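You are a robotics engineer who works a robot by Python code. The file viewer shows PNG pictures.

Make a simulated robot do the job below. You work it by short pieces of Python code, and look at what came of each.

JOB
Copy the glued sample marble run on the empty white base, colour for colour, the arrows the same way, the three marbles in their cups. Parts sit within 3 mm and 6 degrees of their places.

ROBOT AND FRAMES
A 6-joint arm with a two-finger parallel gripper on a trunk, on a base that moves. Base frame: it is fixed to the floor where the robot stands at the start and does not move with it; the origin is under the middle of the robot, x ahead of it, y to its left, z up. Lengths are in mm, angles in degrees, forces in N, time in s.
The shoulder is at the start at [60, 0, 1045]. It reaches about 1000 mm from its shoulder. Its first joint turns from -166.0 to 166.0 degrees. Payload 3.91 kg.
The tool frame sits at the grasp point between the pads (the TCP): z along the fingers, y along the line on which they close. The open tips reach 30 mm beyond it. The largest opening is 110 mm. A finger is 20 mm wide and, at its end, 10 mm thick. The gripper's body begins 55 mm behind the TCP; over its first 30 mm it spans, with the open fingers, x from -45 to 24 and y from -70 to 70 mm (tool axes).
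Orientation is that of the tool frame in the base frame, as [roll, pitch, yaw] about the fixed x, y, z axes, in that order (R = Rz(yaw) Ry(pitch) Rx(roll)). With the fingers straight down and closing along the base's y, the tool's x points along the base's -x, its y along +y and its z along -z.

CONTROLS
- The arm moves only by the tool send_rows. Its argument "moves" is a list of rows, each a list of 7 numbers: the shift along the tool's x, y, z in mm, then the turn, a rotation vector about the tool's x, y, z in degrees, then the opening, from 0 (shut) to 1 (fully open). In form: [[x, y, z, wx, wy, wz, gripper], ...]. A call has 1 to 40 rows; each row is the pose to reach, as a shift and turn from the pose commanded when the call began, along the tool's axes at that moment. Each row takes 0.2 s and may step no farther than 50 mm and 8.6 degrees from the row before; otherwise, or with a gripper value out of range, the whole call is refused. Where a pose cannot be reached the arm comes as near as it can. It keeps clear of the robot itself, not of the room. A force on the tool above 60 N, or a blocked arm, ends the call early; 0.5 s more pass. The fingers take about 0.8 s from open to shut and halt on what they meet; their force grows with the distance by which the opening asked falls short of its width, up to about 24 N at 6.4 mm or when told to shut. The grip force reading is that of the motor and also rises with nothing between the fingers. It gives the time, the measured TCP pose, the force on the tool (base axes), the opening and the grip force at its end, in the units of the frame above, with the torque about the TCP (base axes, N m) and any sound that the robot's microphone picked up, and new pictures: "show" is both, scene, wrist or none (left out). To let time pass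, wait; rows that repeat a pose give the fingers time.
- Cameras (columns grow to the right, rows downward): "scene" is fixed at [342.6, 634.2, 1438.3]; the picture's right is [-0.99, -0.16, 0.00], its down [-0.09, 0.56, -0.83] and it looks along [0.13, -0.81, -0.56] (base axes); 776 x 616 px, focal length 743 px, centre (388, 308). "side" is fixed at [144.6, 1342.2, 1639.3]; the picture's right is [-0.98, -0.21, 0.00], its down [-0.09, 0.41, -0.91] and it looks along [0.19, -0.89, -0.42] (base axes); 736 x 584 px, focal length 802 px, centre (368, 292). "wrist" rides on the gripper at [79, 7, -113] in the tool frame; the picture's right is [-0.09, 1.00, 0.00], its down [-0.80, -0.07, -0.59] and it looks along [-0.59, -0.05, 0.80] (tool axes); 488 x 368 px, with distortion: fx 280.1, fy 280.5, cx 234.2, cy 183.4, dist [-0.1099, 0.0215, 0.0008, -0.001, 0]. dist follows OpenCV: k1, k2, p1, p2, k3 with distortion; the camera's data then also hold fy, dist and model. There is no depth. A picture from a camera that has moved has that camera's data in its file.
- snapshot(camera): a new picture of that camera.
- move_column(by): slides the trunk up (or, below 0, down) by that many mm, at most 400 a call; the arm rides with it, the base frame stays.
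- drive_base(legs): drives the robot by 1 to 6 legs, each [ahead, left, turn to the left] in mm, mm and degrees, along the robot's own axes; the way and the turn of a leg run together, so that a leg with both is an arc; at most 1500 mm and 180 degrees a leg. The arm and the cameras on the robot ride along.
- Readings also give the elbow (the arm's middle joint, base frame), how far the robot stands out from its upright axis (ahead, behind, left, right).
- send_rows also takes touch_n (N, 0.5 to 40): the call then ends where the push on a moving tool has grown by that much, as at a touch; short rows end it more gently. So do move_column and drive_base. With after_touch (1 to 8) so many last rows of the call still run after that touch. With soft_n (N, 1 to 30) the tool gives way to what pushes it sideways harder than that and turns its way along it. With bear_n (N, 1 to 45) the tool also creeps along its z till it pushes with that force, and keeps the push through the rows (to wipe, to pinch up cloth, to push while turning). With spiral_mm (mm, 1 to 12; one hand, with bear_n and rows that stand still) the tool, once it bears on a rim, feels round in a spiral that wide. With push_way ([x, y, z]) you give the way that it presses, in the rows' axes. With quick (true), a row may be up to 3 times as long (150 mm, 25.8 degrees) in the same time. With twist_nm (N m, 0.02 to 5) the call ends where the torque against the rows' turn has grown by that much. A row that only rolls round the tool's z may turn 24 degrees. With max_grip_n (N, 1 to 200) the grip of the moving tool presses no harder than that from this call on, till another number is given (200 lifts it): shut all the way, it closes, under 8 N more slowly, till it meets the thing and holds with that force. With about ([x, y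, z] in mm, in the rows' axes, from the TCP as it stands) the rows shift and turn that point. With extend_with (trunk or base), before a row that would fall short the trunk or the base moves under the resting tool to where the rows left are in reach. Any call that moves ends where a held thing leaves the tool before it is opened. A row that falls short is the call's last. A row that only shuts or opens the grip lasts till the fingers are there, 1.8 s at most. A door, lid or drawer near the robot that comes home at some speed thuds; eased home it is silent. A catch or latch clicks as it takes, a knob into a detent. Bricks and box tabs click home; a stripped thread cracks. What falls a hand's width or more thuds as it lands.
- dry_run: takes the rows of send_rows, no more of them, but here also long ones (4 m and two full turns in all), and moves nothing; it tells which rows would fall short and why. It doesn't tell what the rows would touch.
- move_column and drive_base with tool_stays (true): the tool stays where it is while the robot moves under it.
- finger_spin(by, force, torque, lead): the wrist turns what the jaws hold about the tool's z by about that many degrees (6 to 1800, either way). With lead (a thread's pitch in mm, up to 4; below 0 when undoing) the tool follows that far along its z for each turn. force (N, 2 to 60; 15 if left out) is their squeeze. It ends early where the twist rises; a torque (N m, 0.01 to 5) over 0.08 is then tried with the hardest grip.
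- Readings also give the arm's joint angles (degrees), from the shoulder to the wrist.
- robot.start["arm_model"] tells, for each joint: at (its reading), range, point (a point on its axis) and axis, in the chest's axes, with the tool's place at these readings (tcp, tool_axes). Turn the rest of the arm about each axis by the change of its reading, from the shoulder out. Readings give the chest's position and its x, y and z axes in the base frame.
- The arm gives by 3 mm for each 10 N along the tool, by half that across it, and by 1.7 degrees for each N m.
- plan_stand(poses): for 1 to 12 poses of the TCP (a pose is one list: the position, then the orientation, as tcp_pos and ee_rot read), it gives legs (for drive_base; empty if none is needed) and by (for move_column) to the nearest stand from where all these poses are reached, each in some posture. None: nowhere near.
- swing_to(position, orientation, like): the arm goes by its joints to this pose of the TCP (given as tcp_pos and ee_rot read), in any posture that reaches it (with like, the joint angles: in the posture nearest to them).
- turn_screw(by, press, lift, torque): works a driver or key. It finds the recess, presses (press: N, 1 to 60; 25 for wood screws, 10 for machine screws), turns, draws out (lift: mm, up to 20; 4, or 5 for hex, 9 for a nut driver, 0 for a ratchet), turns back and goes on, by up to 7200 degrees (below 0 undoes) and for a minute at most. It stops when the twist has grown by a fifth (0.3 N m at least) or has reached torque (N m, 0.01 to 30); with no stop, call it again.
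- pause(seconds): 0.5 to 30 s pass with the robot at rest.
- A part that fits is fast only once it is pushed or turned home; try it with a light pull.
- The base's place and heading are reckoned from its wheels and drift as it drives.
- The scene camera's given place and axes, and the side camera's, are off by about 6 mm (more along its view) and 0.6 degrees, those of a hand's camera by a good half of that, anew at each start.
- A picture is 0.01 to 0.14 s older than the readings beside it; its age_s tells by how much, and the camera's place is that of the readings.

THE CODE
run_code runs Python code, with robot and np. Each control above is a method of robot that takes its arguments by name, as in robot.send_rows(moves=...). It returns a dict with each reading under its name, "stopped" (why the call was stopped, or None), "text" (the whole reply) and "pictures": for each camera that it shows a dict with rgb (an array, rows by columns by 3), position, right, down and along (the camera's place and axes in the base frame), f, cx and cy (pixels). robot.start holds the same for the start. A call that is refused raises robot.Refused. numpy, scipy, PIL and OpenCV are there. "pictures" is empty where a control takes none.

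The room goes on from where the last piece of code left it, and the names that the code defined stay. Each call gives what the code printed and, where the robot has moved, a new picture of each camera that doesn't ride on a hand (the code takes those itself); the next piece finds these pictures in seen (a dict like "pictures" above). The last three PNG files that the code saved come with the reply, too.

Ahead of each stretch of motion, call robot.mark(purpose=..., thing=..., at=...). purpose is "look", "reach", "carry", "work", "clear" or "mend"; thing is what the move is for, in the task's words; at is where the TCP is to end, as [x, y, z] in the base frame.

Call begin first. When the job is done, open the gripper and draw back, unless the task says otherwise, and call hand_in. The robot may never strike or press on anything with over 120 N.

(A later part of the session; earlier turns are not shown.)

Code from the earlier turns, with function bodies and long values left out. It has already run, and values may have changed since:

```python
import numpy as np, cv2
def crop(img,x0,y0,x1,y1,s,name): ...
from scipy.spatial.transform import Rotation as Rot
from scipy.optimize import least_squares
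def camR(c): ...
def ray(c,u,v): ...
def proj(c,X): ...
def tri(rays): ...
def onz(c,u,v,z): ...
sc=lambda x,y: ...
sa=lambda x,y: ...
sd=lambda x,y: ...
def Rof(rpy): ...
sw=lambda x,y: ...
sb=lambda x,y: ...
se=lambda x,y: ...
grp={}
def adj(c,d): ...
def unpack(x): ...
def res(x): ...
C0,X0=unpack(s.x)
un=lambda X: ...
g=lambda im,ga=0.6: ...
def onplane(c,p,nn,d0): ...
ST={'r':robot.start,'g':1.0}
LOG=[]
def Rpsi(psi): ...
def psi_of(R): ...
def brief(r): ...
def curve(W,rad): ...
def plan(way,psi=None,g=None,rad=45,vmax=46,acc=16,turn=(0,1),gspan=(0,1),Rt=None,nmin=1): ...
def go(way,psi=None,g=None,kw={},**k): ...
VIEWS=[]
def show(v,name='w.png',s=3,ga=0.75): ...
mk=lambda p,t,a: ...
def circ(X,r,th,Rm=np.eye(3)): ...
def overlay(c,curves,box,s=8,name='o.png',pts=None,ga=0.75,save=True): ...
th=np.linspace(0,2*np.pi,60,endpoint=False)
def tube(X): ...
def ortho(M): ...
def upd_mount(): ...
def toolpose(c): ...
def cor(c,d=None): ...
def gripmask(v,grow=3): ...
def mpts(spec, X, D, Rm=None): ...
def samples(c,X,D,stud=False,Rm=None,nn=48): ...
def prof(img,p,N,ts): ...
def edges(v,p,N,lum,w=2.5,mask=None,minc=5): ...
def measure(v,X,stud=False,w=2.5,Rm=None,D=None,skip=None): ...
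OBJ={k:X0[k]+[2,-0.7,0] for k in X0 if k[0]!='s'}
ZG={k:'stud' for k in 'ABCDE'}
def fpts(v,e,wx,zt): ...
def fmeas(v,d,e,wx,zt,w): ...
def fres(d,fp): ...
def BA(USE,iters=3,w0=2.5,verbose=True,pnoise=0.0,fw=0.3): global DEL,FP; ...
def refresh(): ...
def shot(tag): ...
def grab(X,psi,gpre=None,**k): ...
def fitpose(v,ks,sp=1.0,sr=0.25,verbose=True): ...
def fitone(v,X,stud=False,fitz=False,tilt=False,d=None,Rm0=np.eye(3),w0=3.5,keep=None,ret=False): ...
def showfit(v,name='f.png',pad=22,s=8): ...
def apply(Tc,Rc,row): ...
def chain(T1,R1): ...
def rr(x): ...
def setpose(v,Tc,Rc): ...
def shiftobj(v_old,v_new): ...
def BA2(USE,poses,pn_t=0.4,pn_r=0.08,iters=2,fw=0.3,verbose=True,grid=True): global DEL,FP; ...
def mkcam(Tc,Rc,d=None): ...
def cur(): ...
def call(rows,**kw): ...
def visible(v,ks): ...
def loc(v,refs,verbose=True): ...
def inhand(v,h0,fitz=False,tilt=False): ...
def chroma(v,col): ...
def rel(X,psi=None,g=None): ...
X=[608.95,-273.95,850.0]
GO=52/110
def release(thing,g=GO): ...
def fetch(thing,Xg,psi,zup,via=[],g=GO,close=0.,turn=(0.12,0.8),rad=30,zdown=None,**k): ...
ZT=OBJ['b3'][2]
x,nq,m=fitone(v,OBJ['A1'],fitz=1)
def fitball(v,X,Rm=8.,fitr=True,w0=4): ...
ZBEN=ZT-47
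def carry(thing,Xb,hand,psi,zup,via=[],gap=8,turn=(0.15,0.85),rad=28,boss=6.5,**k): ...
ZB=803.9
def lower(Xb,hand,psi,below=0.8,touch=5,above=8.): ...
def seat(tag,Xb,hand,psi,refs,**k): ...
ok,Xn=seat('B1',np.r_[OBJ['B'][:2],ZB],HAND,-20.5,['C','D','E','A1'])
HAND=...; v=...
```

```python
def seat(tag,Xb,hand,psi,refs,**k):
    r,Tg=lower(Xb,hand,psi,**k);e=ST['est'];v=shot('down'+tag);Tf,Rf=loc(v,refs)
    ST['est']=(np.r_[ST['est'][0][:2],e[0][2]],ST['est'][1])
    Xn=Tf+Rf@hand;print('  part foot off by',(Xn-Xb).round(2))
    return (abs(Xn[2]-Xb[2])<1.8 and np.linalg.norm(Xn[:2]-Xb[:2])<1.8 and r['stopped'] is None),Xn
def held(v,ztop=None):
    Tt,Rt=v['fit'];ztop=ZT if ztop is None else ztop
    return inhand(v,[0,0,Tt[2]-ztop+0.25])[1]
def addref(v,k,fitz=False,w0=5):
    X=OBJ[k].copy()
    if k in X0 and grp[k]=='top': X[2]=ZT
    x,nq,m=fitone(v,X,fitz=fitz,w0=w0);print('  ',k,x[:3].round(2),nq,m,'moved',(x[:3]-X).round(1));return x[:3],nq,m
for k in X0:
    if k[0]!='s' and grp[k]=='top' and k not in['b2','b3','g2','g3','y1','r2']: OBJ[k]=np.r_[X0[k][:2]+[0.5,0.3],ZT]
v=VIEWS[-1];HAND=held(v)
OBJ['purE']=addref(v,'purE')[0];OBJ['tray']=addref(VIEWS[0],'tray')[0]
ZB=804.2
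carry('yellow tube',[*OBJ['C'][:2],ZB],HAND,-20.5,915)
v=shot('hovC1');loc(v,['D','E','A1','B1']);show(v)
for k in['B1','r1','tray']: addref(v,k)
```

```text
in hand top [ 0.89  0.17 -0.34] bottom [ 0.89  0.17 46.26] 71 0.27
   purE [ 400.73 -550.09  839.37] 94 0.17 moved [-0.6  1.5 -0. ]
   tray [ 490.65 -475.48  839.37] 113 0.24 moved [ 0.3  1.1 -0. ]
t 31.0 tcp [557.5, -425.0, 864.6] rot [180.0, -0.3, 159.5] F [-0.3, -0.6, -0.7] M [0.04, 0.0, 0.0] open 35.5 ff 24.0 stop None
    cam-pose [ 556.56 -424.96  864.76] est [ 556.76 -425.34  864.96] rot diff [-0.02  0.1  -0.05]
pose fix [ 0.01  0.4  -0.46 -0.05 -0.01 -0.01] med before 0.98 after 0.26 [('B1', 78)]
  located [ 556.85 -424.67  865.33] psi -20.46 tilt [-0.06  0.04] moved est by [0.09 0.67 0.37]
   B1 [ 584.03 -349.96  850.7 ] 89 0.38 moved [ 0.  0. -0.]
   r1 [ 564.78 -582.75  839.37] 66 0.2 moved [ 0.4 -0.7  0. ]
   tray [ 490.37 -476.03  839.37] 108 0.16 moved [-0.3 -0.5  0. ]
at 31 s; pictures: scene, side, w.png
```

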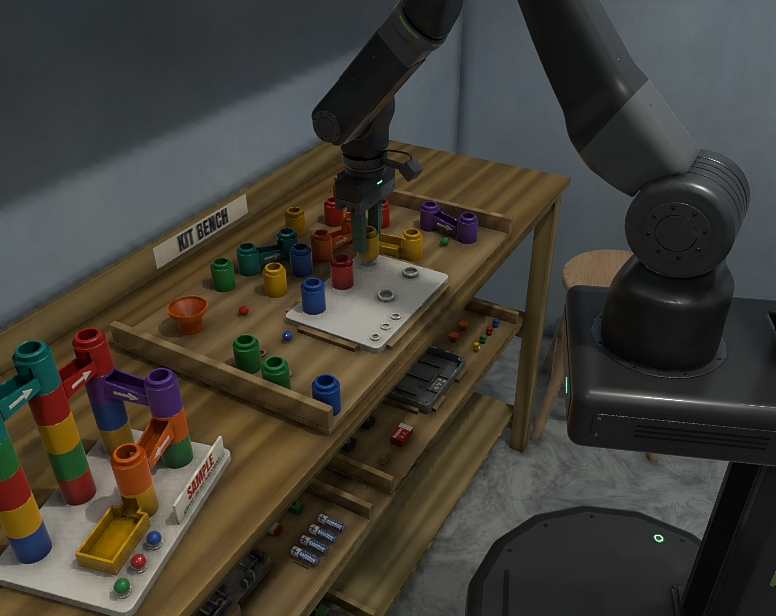

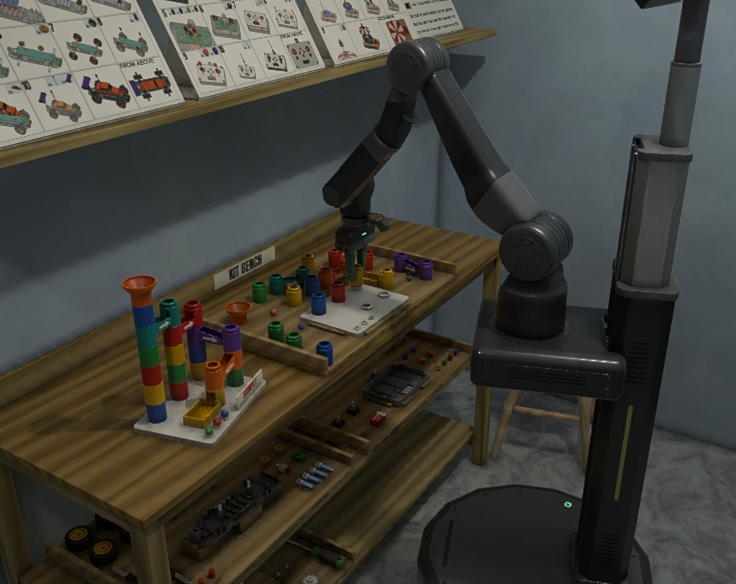

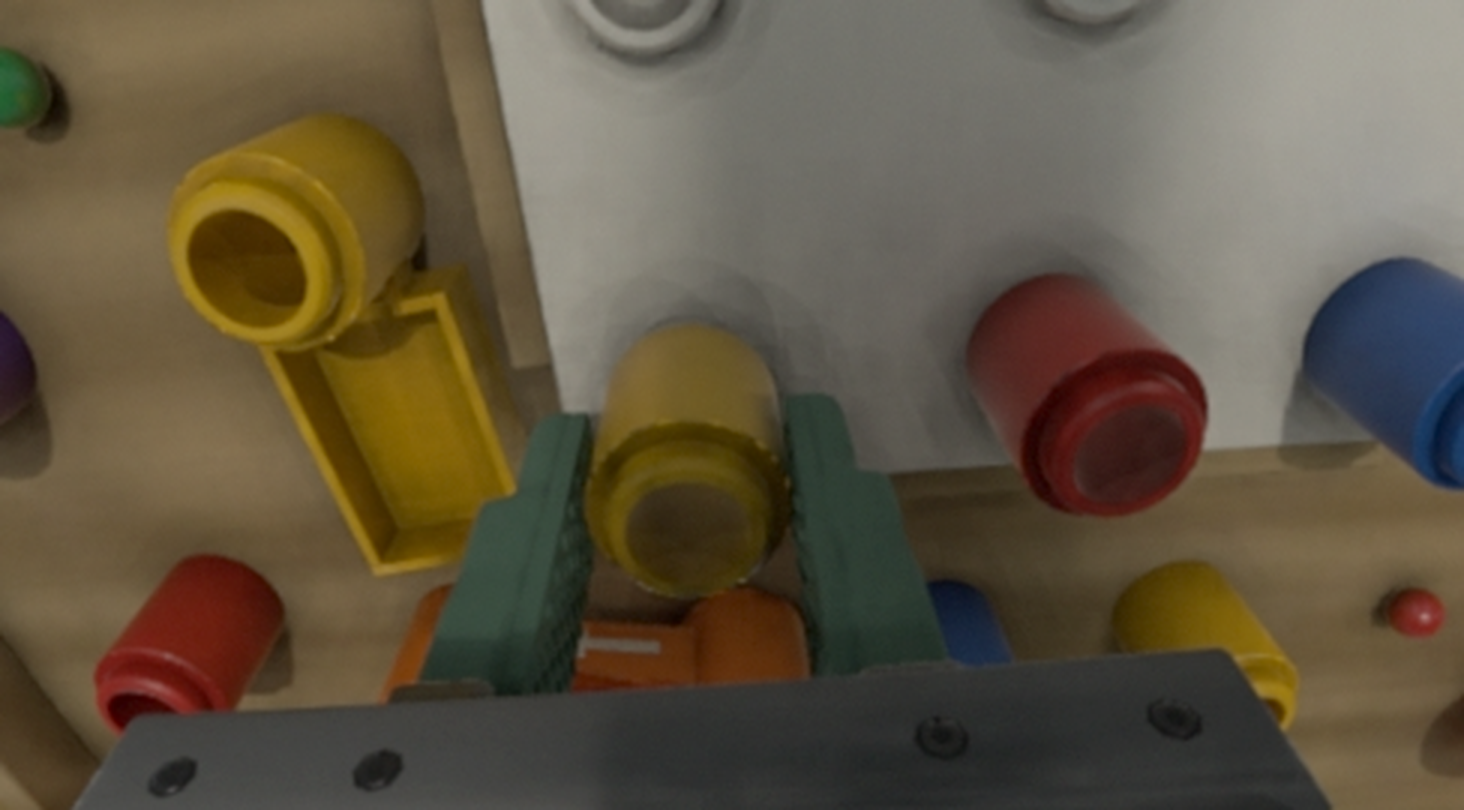

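```python
_edges=edges
def edges(v,p,N,lum,w=2.5,mask=None,minc=5):
    if lum.any() and not lum.all(): lum=np.zeros(len(p),bool)
    return _edges(v,p,N,lum,w,mask,minc)
OBJ['tray']=np.array([490.5,-475.8,ZT]);OBJ['r1']=np.array([564.8,-582.7,ZT])
v=VIEWS[-1];loc(v,['D','E','A1','B1','tray'])
ok,Xn=seat('C1',np.r_[OBJ['C'][:2],ZB],HAND,-20.5,['D','E','A1','B1','tray'])
if ok: OBJ['C1']=np.r_[Xn[:2],850.7];release('yellow tube')
uu=(OBJ['A']-OBJ['C']);uu/=np.linalg.norm(uu);u=uu;n=np.array([u[1],-u[0],0]);print('row',np.degrees(np.arctan2(u[1],u[0])))
def px(i,x,y,s=3): return ray(cor(VIEWS[i]['c']),x/s,y/s)
def atz(r_,z): o,d=r_;return o+d*(z-o[2])/d[2]
for i,x,y in[(1,1168,200),(1,1100,530),(0,1385,290),(0,1250,650)]:
    X=atz(px(i,x,y),ZBEN);print('foot',round(X@u,1),round(X@n,1))
for i,x,y in[(1,1250,150),(1,1130,640),(0,1430,400-120),(0,1275,700)]:
    o,d=px(i,x,y);print('top',[(z,round(atz((o,d),z)@u,1)) for z in(812,817,822)])
for k in['g2','g3','b3','purE','purS','r1','redS','redE']: print(k,round(OBJ[k]@u,1),round(OBJ[k]@n,1))
for p in[(115,326),(330,406)]: print([(z,un(onz(C0['scene'],*p,z-4.5))) for z in(812,817,822)])
for p in[(335,178),(511,219)]: print([(z,un(onz(C0['scene'],*p,z-4.5))) for z in(812,817,822)])
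```

```text
pose fix [-0.28  0.23 -0.01 -0.03  0.03 -0.01] med before 0.49 after 0.17 [('B1', 100), ('tray', 108)]
  located [ 557.02 -424.6   865.01] psi -20.46 tilt [-0.06  0.09] moved est by [ 0.17  0.07 -0.32]
  seat tcp [ 556.76 -425.34  850.46]
t 32.2 tcp [555.5, -425.5, 852.4] rot [180.0, -0.3, 159.5] F [-0.5, 0.3, 1.5] M [-0.03, 0.03, -0.01] open 35.5 ff 23.8 stop None
    cam-pose [ 555.94 -425.76  850.83] est [ 556.76 -425.34  849.66] rot diff [-0.11  0.26 -0.06]
pose fix [ 0.15 -0.29 -0.76 -0.    0.01 -0.03] med before 0.56 after 0.17 [('B1', 100), ('tray', 110)]
  located [ 556.1  -425.72  850.99] psi -20.44 tilt [-0.06  0.14] moved est by [-0.65 -0.38  1.33]
  part foot off by [-0.74 -0.3   0.53]
t 33.6 tcp [555.8, -424.6, 849.9] rot [180.0, -0.3, 159.5] F [0.3, -0.9, 0.3] M [0.0, -0.03, 0.02] open 52.4 ff 0.1 stop None
    mean force: [-0.25, -0.07, 0.72]
    cam-pose [ 557.   -425.51  848.43] est [ 556.1  -425.72  849.66] rot diff [-0.07  0.06  0.12]
row 69.5668292799242
foot 143.6 567.7
foot 144.2 666.0
foot 145.3 586.3
foot 145.8 757.7
top [(812, np.float64(149.6)), (817, np.float64(146.5)), (822, np.float64(143.4))]
top [(812, np.float64(152.0)), (817, np.float64(148.9)), (822, np.float64(145.7))]
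top [(812, np.float64(143.7)), (817, np.float64(139.1)), (822, np.float64(134.6))]
top [(812, np.float64(152.2)), (817, np.float64(147.5)), (822, np.float64(142.8))]
g2 105.7 676.5
g3 125.7 612.1
b3 124.1 533.6
purE -375.6 567.6
purS -383.5 647.6
r1 -348.9 732.7
redS -312.8 810.1
redE -385.5 837.5
[(812, (146, 889, 808)), (817, (151, 883, 812)), (822, (155, 876, 818))]
[(812, (136, 520, 808)), (817, (140, 517, 812)), (822, (145, 513, 818))]
[(812, (-445, 895, 808)), (817, (-436, 888, 812)), (822, (-427, 882, 818))]
[(812, (-454, 516, 808)), (817, (-444, 512, 812)), (822, (-435, 509, 818))]
at 34 s; pictures: scene, side
```

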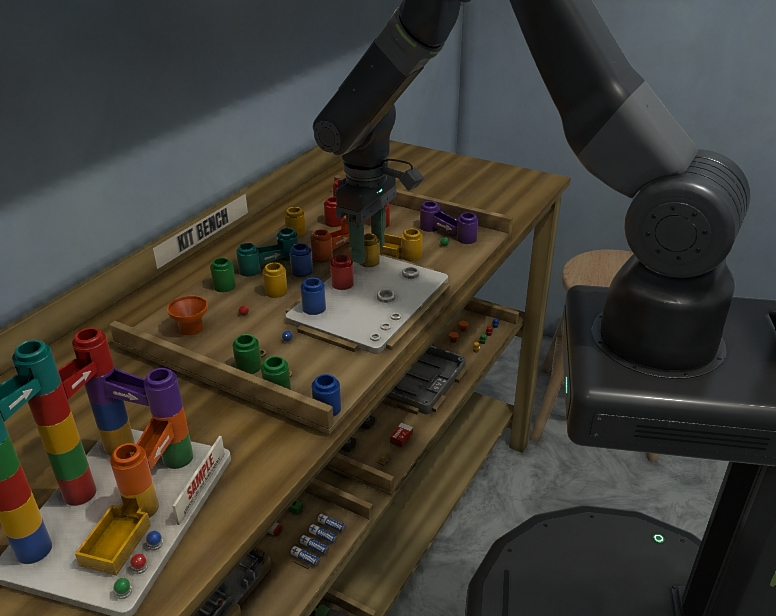

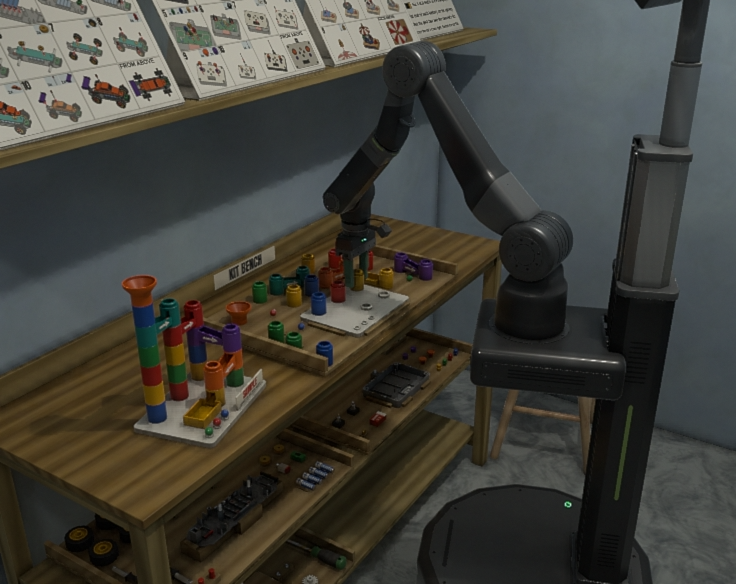

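```python
fetch('green tube',[*OBJ['g2'][:2],ZT+0.5],-75.5,915,turn=(0.1,0.75))
v=shot('held_g2');loc(v,['g3','b3','A1','B1','C1','E']);show(v);HAND=held(v);showfit(v)
```

```text
t 37.9 tcp [672.0, -136.9, 839.8] rot [-179.8, 0.2, 104.6] F [0.8, 0.0, 2.4] M [0.01, -0.04, 0.01] open 33.7 ff 23.9 stop None
    cam-pose [ 672.26 -137.23  838.8 ] est [ 670.89 -137.12  839.87] rot diff [ 0.18 -0.2  -0.01]
pose fix [-0.08 -0.03  0.03 -0.05  0.   -0.  ] med before 0.34 after 0.24 [('g3', 91)]
  located [ 671.66 -137.23  839.29] psi -75.5 tilt [ 0.04 -0.09] moved est by [ 0.77 -0.11 -0.58]
  in hand top [0.6  0.03 0.17] bottom [6.000e-01 3.000e-02 4.676e+01] 64 0.23
at 38 s; pictures: scene, side, w.png, f.png
```

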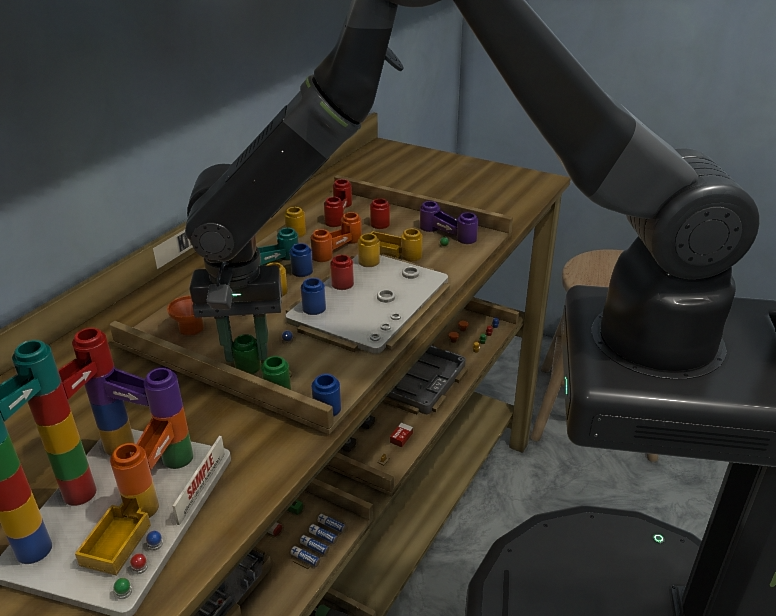

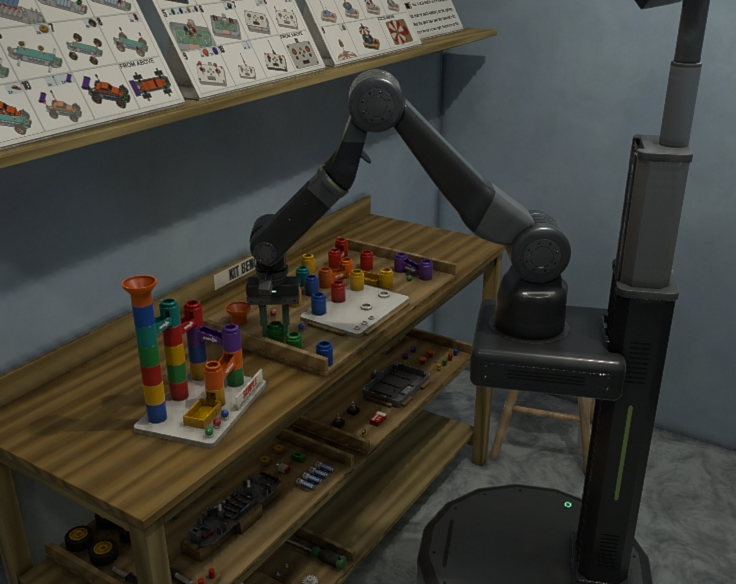

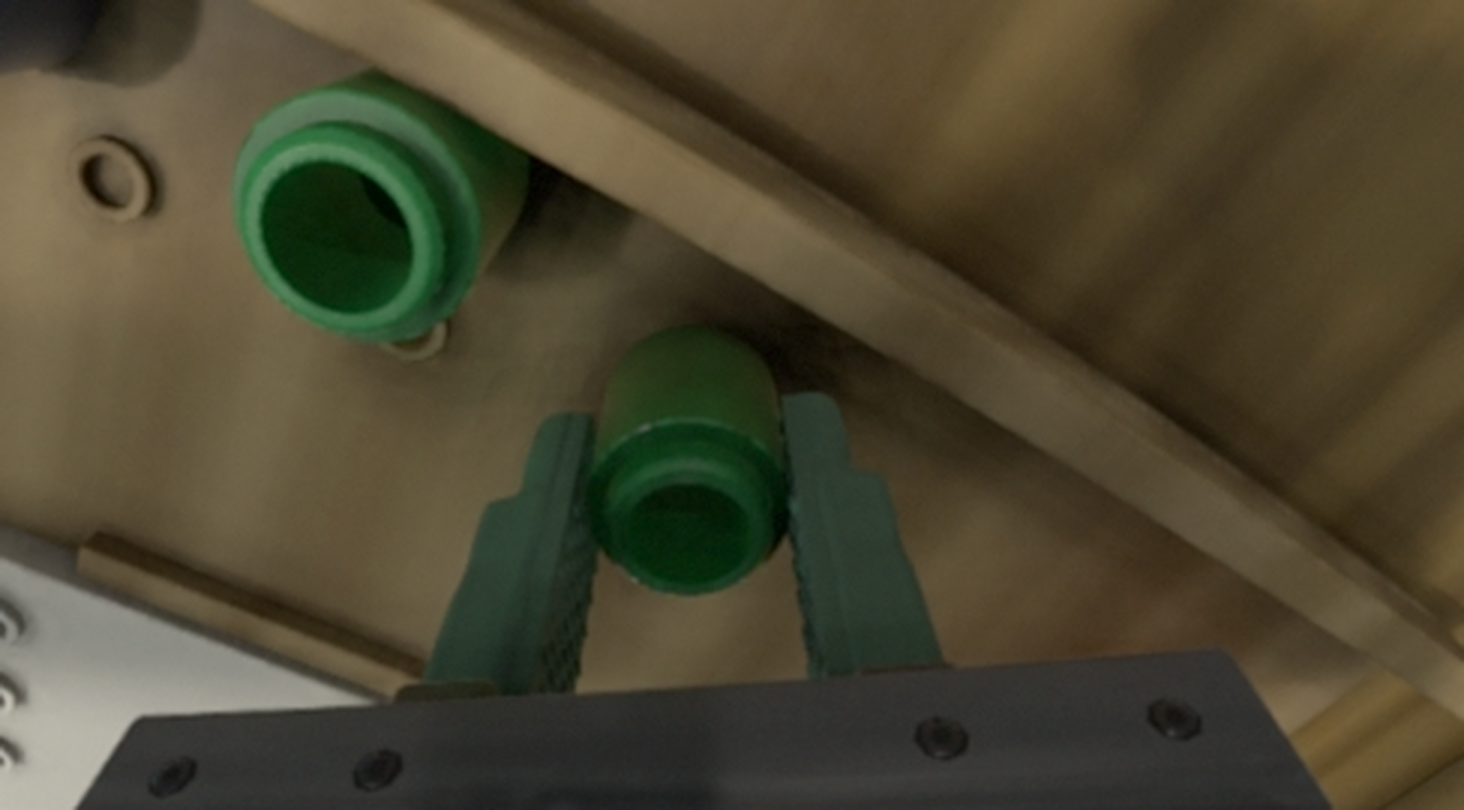

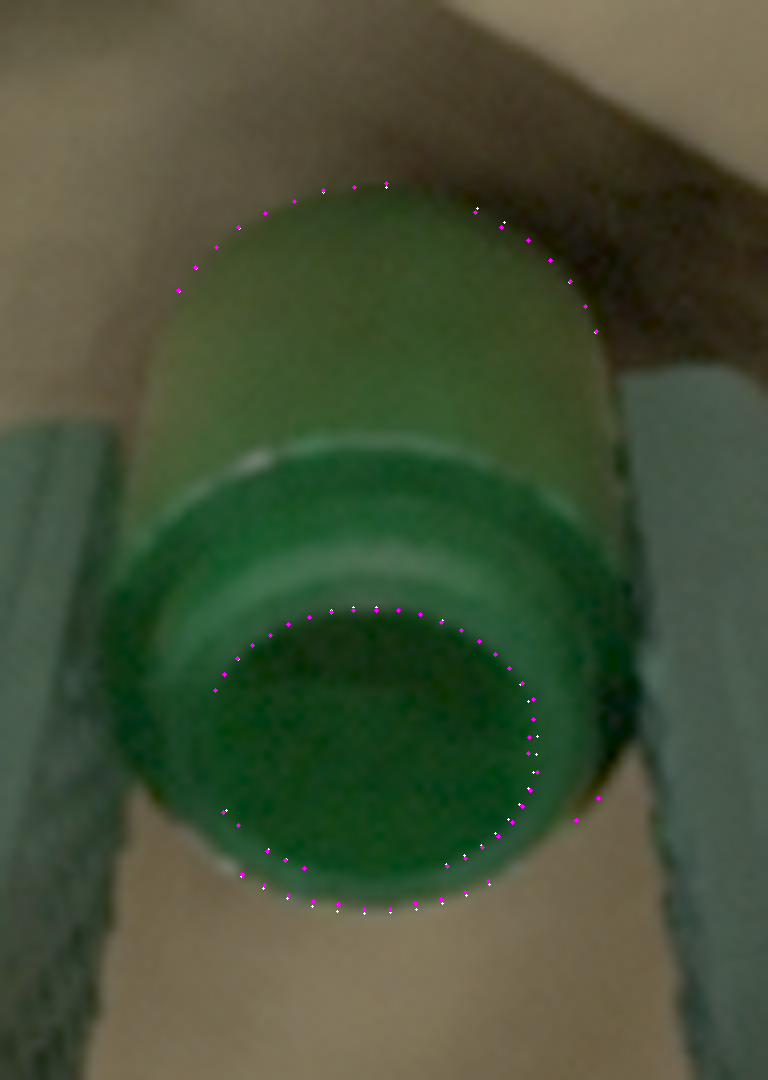

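```python
PS=-110.4
carry('green tube',[*OBJ['D'][:2],ZB],HAND,PS,928)
v=shot('hovD1');loc(v,['E','A1','B1','C1','tray']);show(v)
for k in['B1','C1']: addref(v,k,fitz=1)
x=fitone(v,OBJ['E'],stud=True);print(x[0][:3]-OBJ['E'],x[1:])
```

```text
t 40.9 tcp [481.5, -397.6, 865.6] rot [179.9, 0.1, 69.5] F [0.1, -0.2, -0.5] M [0.01, -0.01, 0.02] open 33.7 ff 23.9 stop None
    cam-pose [ 480.11 -397.61  864.66] est [ 480.8  -397.48  865.46] rot diff [-0.1   0.02  0.14]
pose fix [ 0.11 -0.2   0.37 -0.02  0.    0.  ] med before 0.56 after 0.22 [('C1', 94)]
  located [ 480.34 -397.37  864.68] psi -110.47 tilt [-0.06  0.01] moved est by [-0.47  0.1  -0.78]
   B1 [ 583.86 -349.92  850.46] 28 0.38 moved [-0.1  0.1 -0.2]
   C1 [ 555.18 -425.06  850.82] 108 0.26 moved [-0.1  0.1  0.1]
[-4.25377201e-01  1.34524902e-01  1.35314122e-06] (12, 0.06)
at 41 s; pictures: scene, side, w.png
```

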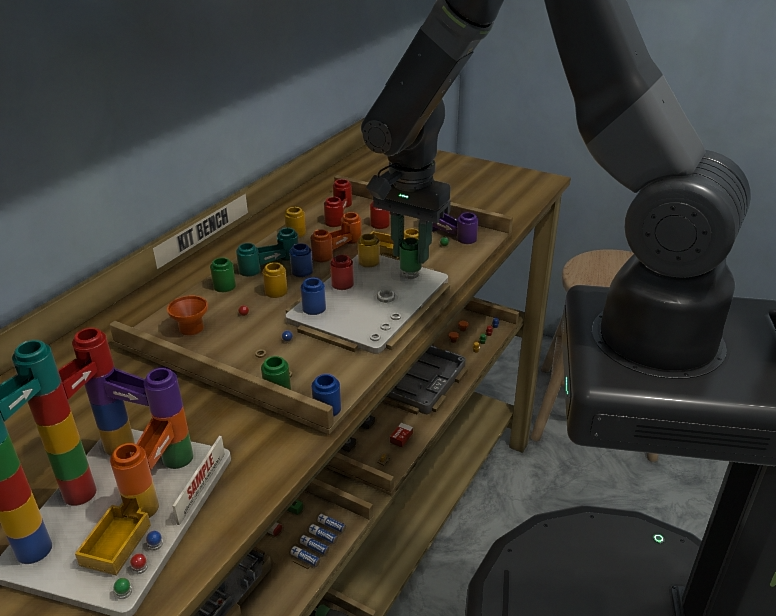

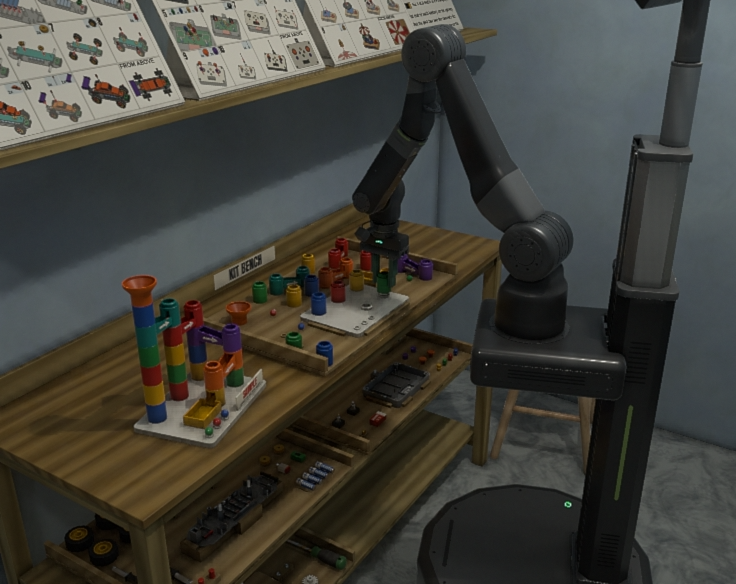

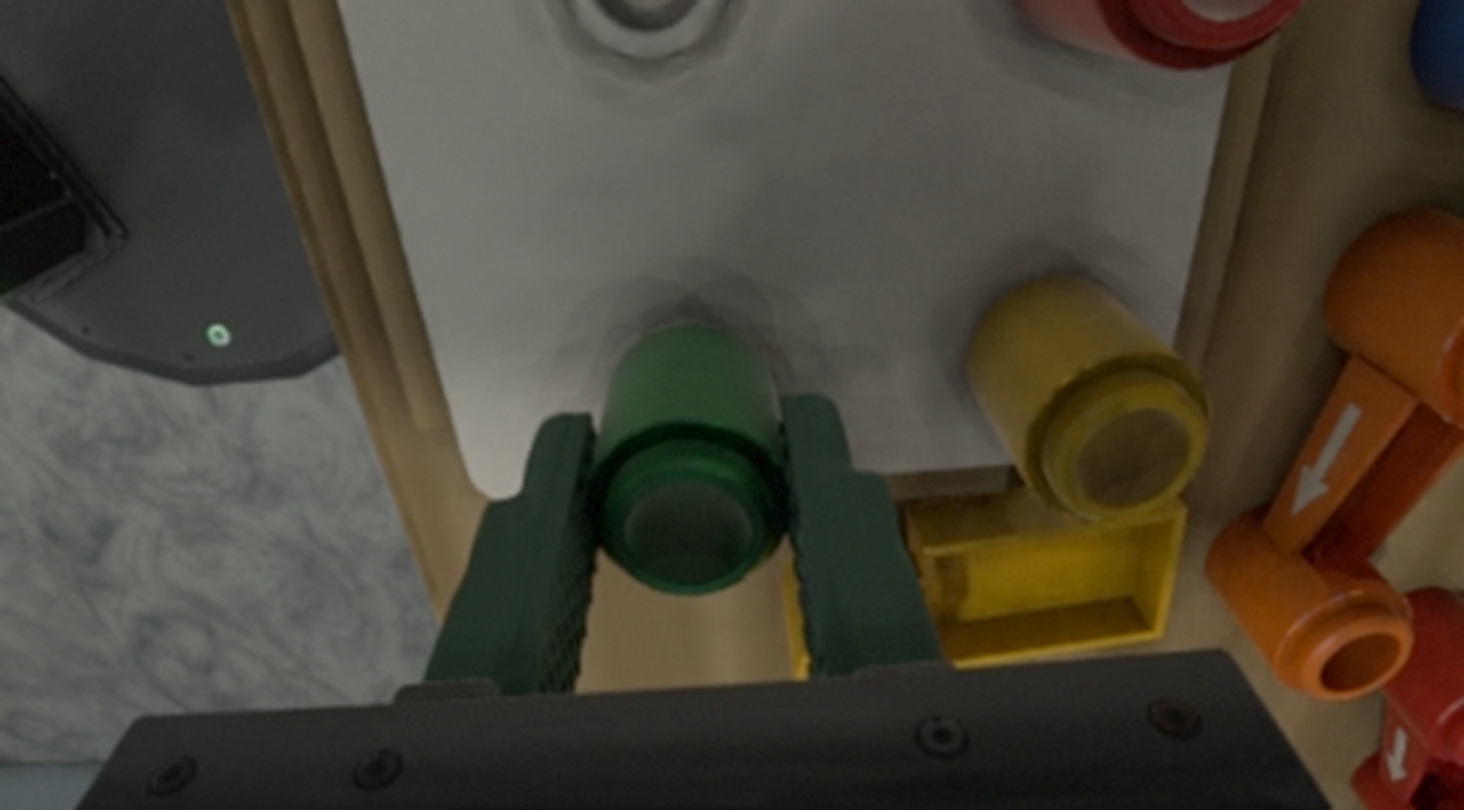

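```python
ok,Xn=seat('D1',np.r_[OBJ['D'][:2],ZB],HAND,PS,['E','A1','B1','C1'])
if ok: OBJ['D1']=np.r_[Xn[:2],850.7];release('green tube')
cup0={k:OBJ['E']+a*u-40*n for k,a in[('cupB',40),('cupR',70),('cupG',100)]}
x=np.r_[np.ravel([cup0[k][:2] for k in cup0]),807.5,5.7];t=np.linspace(0,2*np.pi,28,endpoint=False)
for it in range(4):
    M=[]
    for i in(0,1,2):
        v=VIEWS[i];c=cor(v['c'])
        for j in range(3):
            p=proj(c,circ([*x[2*j:2*j+2],x[6]],x[7],t));N=p-p.mean(0);N/=np.linalg.norm(N,axis=1)[:,None]
            q,ok_=_edges(v,p,N,np.ones(len(p),bool),2.0 if it==0 else 1.5,None,3);M.append((i,c,j,N,q,ok_))
    f=lambda x:np.concatenate([np.sum((proj(c,circ([*x[2*j:2*j+2],x[6]],x[7],t))-q)*N,1)[o]/.3 for i,c,j,N,q,o in M])
    s=least_squares(f,x,loss='cauchy');x=s.x
print(x.round(2),np.median(abs(s.fun))*.3)
CUP={k:np.r_[x[2*j:2*j+2],x[6]] for j,k in enumerate(cup0)}
for k in CUP: print(k,((CUP[k]-OBJ['E'])@u).round(2),((CUP[k]-OBJ['E'])@n).round(2))
c=cor(VIEWS[2]['c']);overlay(c,[circ(CUP[k],r_,t) for k in CUP for r_ in(x[7],8.3)],(5,70,155,130),9,'a.png')
```

```text
seat tcp [ 480.8  -397.48  850.96]
t 42.4 tcp [481.6, -398.7, 852.2] rot [179.8, 0.1, 69.5] F [1.4, 0.5, 2.1] M [-0.01, -0.01, -0.01] open 33.7 ff 23.5 stop None
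    cam-pose [ 481.73 -397.76  850.34] est [ 480.8  -397.48  850.16] rot diff [-0.22  0.1   0.11]
pose fix [ 0.16  0.37 -0.11 -0.06 -0.04 -0.02] med before 0.86 after 0.23 [('C1', 98)]
  located [ 481.76 -397.71  850.4 ] psi -110.44 tilt [-0.16  0.01] moved est by [ 0.96 -0.24  0.24]
  part foot off by [ 1.09 -0.27 -0.56]
t 43.2 tcp [480.1, -397.4, 850.9] rot [179.9, 0.1, 69.5] F [-0.1, 0.6, 0.1] M [0.0, 0.03, -0.01] open 51.9 ff 0.0 stop None
    mean force: [0.36, -0.58, 0.76]
    cam-pose [ 480.59 -396.48  850.12] est [ 481.76 -397.71  850.16] rot diff [-0.08  0.11  0.1 ]
[ 485.56 -270.5   496.01 -242.44  506.45 -214.22  807.34    5.08] 0.18013419331201264
cupB 40.05 -39.95
cupR 69.99 -39.94
cupG 100.08 -40.01
at 43 s; pictures: scene, side, a.png
```

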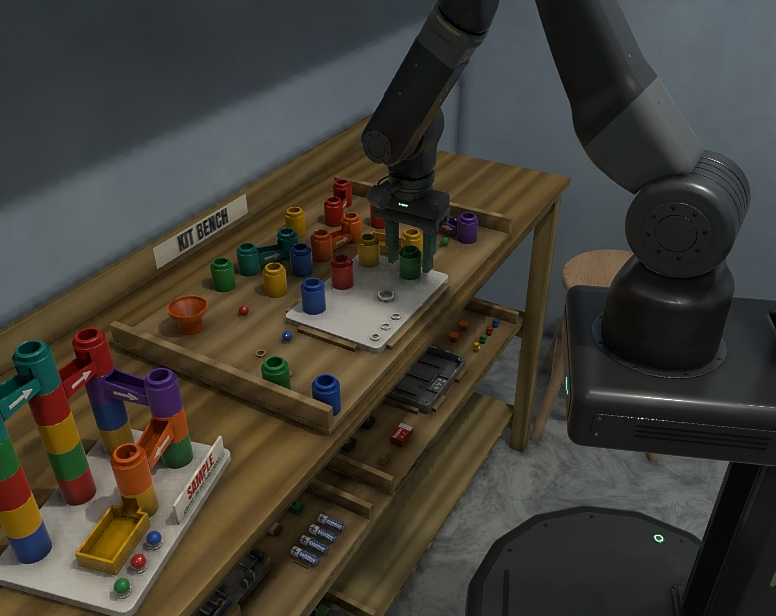

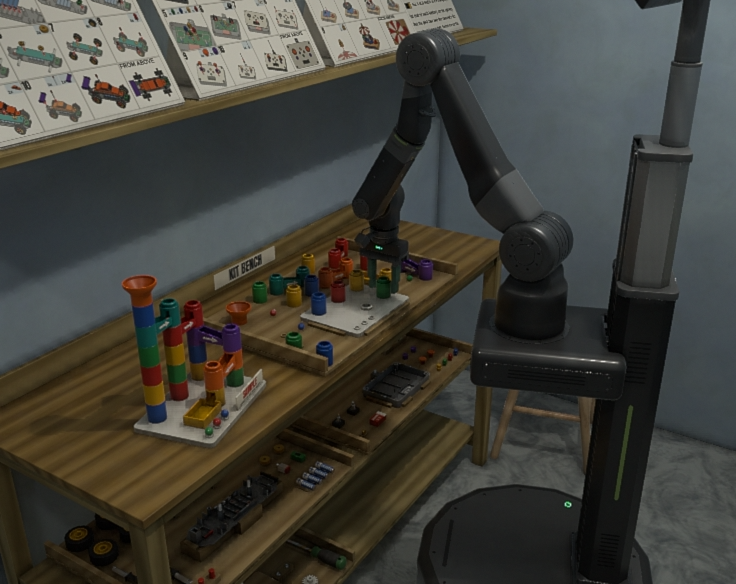

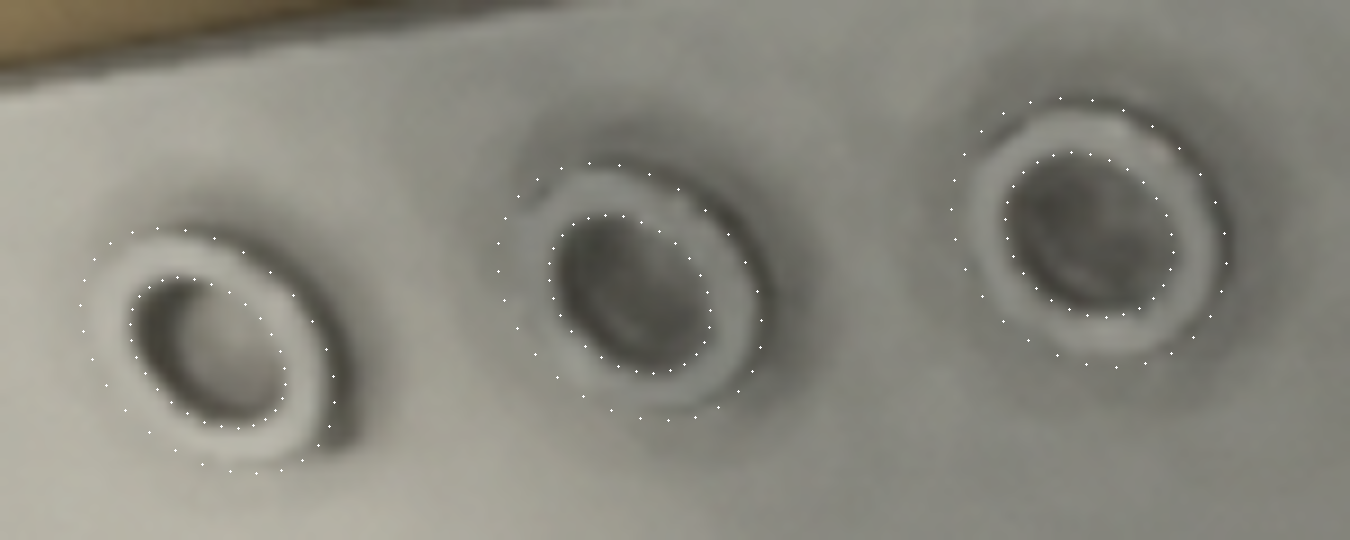

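```python
ZM=ZBEN+7.5
tagi=lambda t:[v for v in VIEWS if v['tag']==t][-1]
for t_ in['over0','hovC1']: print(t_,fitball(tagi(t_),np.array([438.5,-520,ZM]),Rm=7.5,fitr=False))
MB={'green':np.array([438.6,-520.2,ZM]),'blue':np.array([634.9,-205.1,ZM]),'red':np.array([718.1,-257.3,ZM])}
ST['est']=(ST['est'][0]-[0.4,-0.1,0],ST['est'][1])
fetch('green marble',MB['green']+[0,0,25.6],PS,915,g=30/110,close=None,rad=25)
v=shot('at_mG');loc(v,['purE','tray','D1','C1']);show(v)
b=fitball(v,MB['green'],Rm=7.5,fitr=False);Tt,Rt=v['fit'];print(b,'in tool',(Rt.T@(b[0]-Tt)).round(2))
```

```text
over0 (array([ 441.02, -516.56,  799.87]), np.float64(7.5), 30, 0.44)
hovC1 (array([ 439.04, -520.  ,  799.87]), np.float64(7.5), 13, 0.17)
t 45.5 tcp [440.5, -518.8, 829.2] rot [179.8, 0.0, 69.6] F [0.3, -0.7, -0.5] M [0.01, 0.02, -0.02] open 30.8 ff 0.0 stop None
    cam-pose [ 437.91 -518.51  828.74] est [ 438.6  -520.2   825.47] rot diff [-0.14  0.1   0.1 ]
pose fix [ 0.58  0.91 -1.03  0.    0.01 -0.01] med before 2.24 after 0.25 [('tray', 61)]
  located [ 439.33 -519.11  828.12] psi -110.44 tilt [-0.07  0.06] moved est by [0.73 1.09 2.65]
(array([ 439.11, -519.49,  799.87]), np.float64(7.5), 29, 0.43) in tool [-0.47 -0.11 28.25]
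at 45 s; pictures: scene, side, w.png
```

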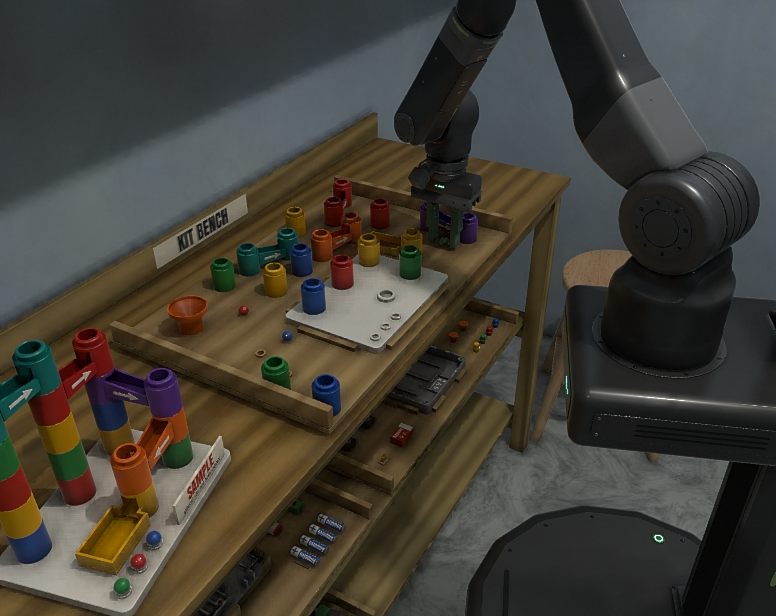

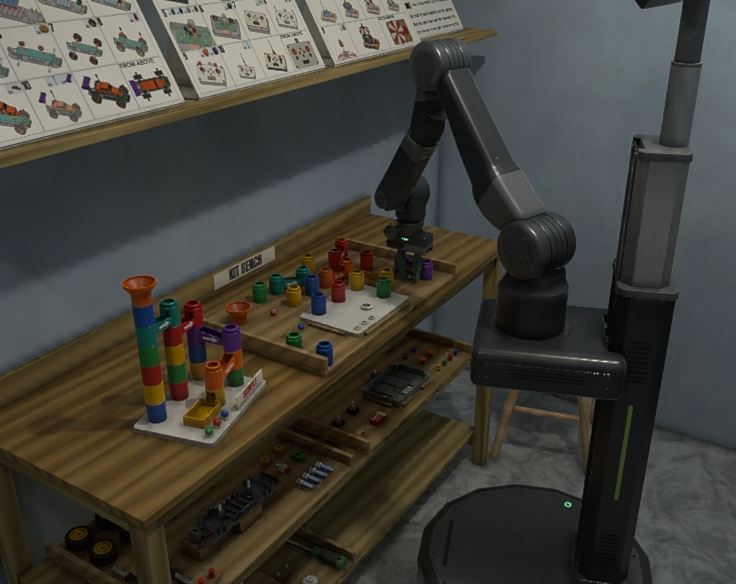

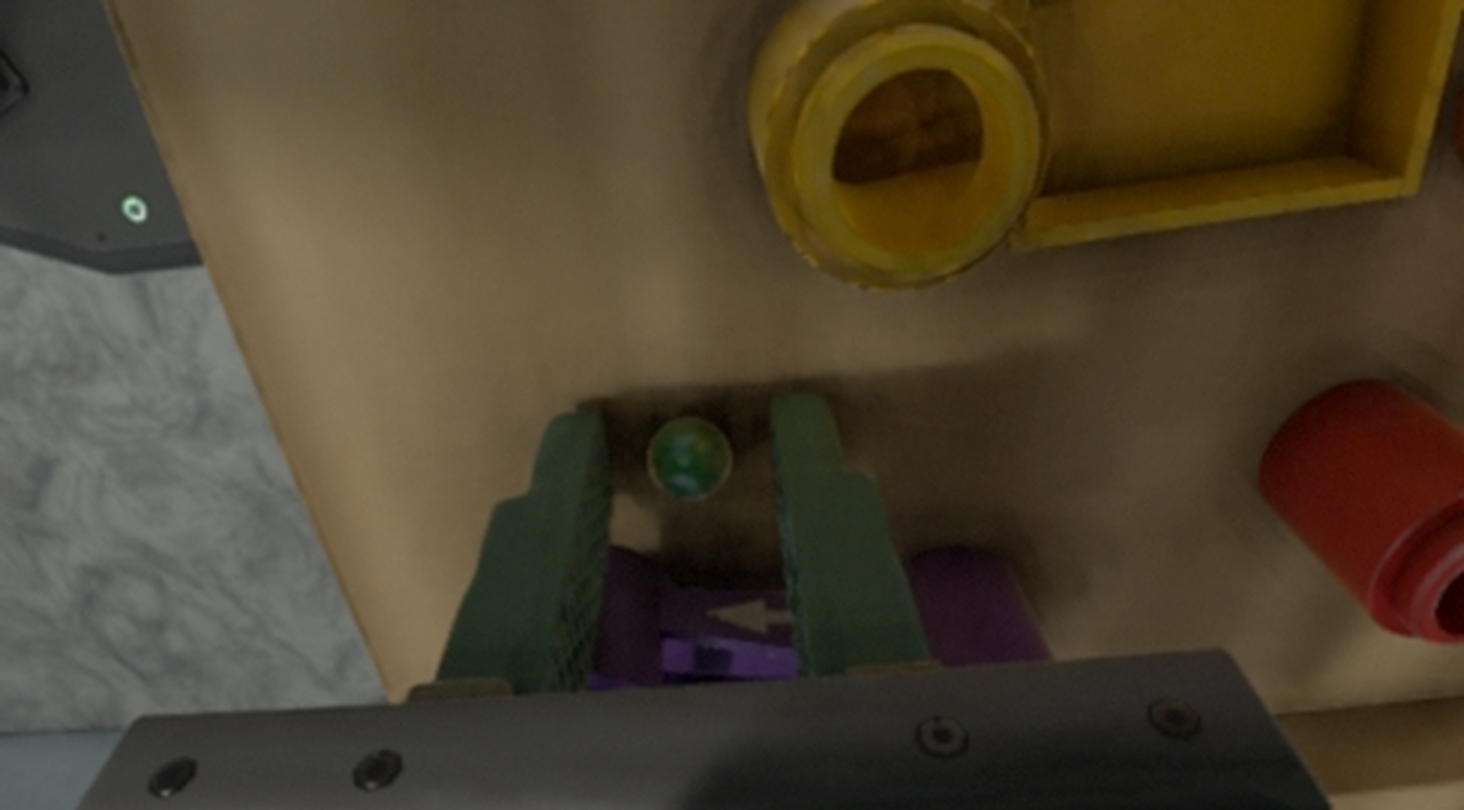

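```python
ST['est']=(LOG[-1][6].copy(),ST['est'][1])
v=shot('at_mG2');print(toolpose(v['c'])[0],v['c']['age_s']);loc(v,['purE','tray','D1','C1','r1'])
b=fitball(v,MB['green'],Rm=7.5,fitr=False);Tt,Rt=v['fit'];print(b,'in tool',(Rt.T@(b[0]-Tt)).round(2));showfit(v)
print(np.array(LOG[-1][0]).round(1))
```

```text
[ 437.90536072 -518.50786138  828.73892812] 0.036
pose fix [ 0.58  0.91 -0.95  0.    0.02 -0.01] med before 2.12 after 0.27 [('tray', 66)]
  located [ 439.33 -519.1   828.04] psi -110.45 tilt [-0.08  0.08] moved est by [0.73 1.1  2.57]
(array([ 439.16, -519.43,  799.87]), np.float64(7.5), 28, 0.37) in tool [-0.41 -0.08 28.17]
[[ 0.000e+00  0.000e+00 -7.500e+00  0.000e+00 -0.000e+00 -0.000e+00
   5.000e-01]
 [ 0.000e+00  0.000e+00 -3.010e+01  0.000e+00 -0.000e+00 -0.000e+00
   5.000e-01]
 [-1.260e+01  3.000e-01 -6.270e+01  0.000e+00 -0.000e+00 -0.000e+00
   4.000e-01]
 [-5.560e+01  1.200e+00 -6.480e+01  0.000e+00 -0.000e+00 -0.000e+00
   4.000e-01]
 [-9.890e+01  2.100e+00 -6.480e+01  0.000e+00 -0.000e+00 -0.000e+00
   3.000e-01]
 [-1.296e+02  2.700e+00 -4.300e+01  0.000e+00 -0.000e+00 -0.000e+00
   3.000e-01]
 [-1.298e+02  2.700e+00 -5.400e+00  1.000e-01 -0.000e+00 -0.000e+00
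   3.000e-01]
 [-1.298e+02  2.700e+00  1.720e+01  1.000e-01 -0.000e+00 -0.000e+00
   3.000e-01]
 [-1.298e+02  2.700e+00  2.470e+01  1.000e-01 -0.000e+00 -0.000e+00
   3.000e-01]]
at 45 s; pictures: f.png
```

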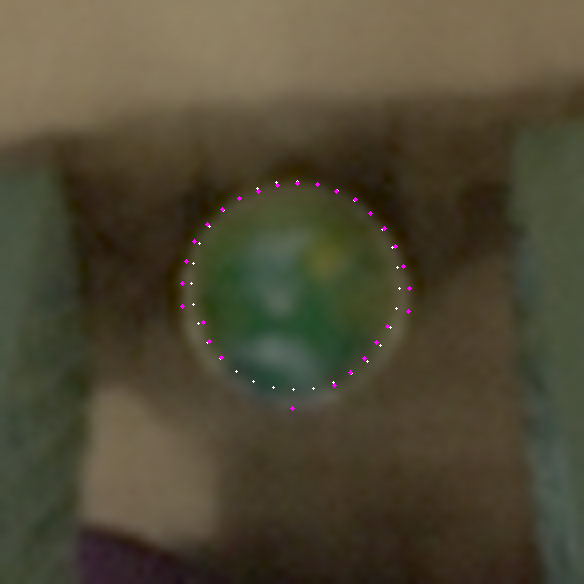

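```python
ZM=ZBEN+8
mk('reach','green marble',[439.1,-519.6,825.6])
w=rel([439.1,-519.6,825.6]);call([w,w[:6]+[0.]],max_grip_n=12)
v=shot('held_mG');loc(v,['purE','tray','D1','C1','r1']);Tt,Rt=v['fit']
b=fitball(v,np.r_[Tt[:2],ZM],Rm=8,fitr=False,w0=2);print(b,'in tool',(Rt.T@(b[0]-Tt)).round(2));showfit(v)
```

```text
t 47.5 tcp [439.8, -521.0, 825.7] rot [-180.0, 0.1, 69.6] F [-0.4, 0.2, -0.3] M [0.02, -0.01, 0.03] open 14.5 ff 12.3 stop None
    cam-pose [ 437.53 -519.38  824.47] est [ 439.1 -519.6  825.6] rot diff [0.02 0.04 0.04]
pose fix [-0.34  0.31  0.16  0.04 -0.01  0.  ] med before 0.62 after 0.27 [('tray', 65)]
  located [ 438.4 -519.9  824.9] psi -110.45 tilt [0.01 0.06] moved est by [-0.7 -0.3 -0.7]
(array([ 438.81, -520.5 ,  800.37]), np.float64(8.0), 12, 0.11) in tool [-0.45  0.6  24.52]
at 47 s; pictures: scene, side, f.png
```

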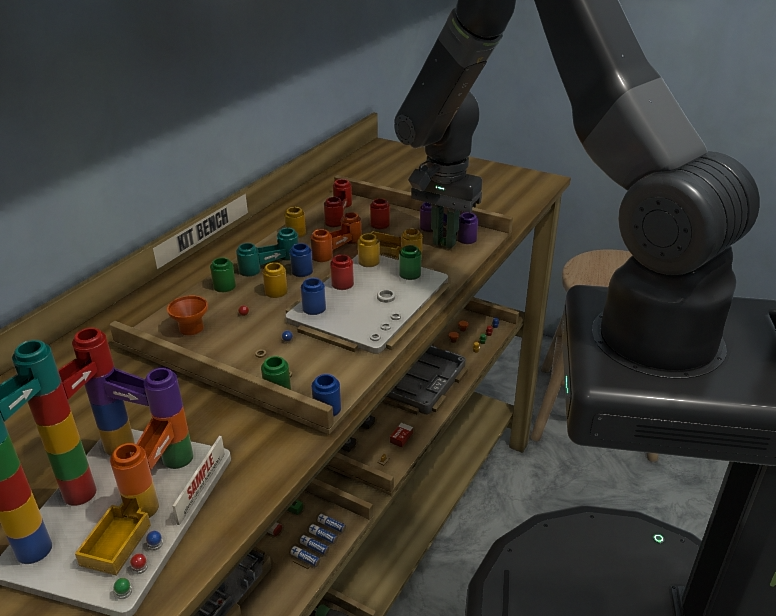

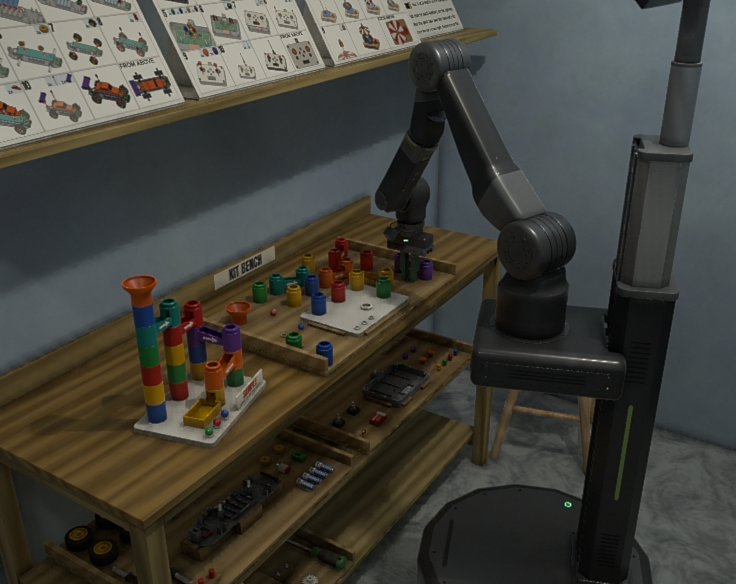

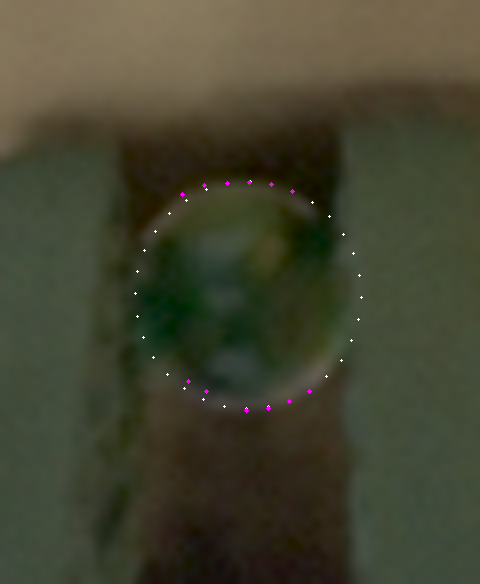

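```python
HM=np.array([-0.45,0,24.7]);ZC=813.5
carry('green marble',[*CUP['cupG'][:2],ZC],HM,PS,908,gap=8,boss=4,vmax=40,acc=12)
v=shot('hov_cupG');loc(v,['A1','B1','E','b3','g3']);show(v)
def fitcup(v,k):
    c=cor(v['c']);x=CUP[k][:2].copy();t=np.linspace(0,2*np.pi,28,endpoint=False)
    if 'mask' not in v: v['mask']=gripmask(v)
    for it in range(3):
        p=proj(c,circ([*x,CUP[k][2]],5.08,t));N=p-p.mean(0);N/=np.linalg.norm(N,axis=1)[:,None]
        q,o=_edges(v,p,N,np.ones(len(p),bool),2.5 if it==0 else 1.5,v['mask'],3)
        if o.sum()<6: return None
        x=least_squares(lambda x:np.sum((proj(c,circ([*x,CUP[k][2]],5.08,t))-q)*N,1)[o]/.3,x,loss='cauchy').x
    return (x-CUP[k][:2]).round(2),int(o.sum())
for k in CUP: print(k,fitcup(v,k))
c=cor(v['c']);overlay(c,[circ(CUP[k],r_,th[::2]) for k in CUP for r_ in(5.08,7.5)],(180,90,290,220),8,'a.png')
```

```text
t 51.2 tcp [506.2, -213.0, 849.0] rot [-180.0, 0.1, 69.5] F [0.1, -0.3, -0.5] M [0.0, -0.03, -0.01] open 14.5 ff 11.8 stop None
    cam-pose [ 505.64 -211.35  849.81] est [ 506.61 -213.8   850.2 ] rot diff [ 0.01 -0.01  0.02]
pose fix [ 0.34 -0.31  0.11 -0.02 -0.01 -0.  ] med before 0.45 after 0.33 [('A1', 109)]
  located [ 505.99 -212.18  849.9 ] psi -110.41 tilt [-0.02 -0.01] moved est by [-0.62  1.62 -0.3 ]
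cupB (array([-0.82, -0.44]), 18)
cupR (array([-0.64, -0.05]), 16)
cupG (array([-0.89, -0.3 ]), 17)
at 51 s; pictures: scene, side, w.png, a.png
```

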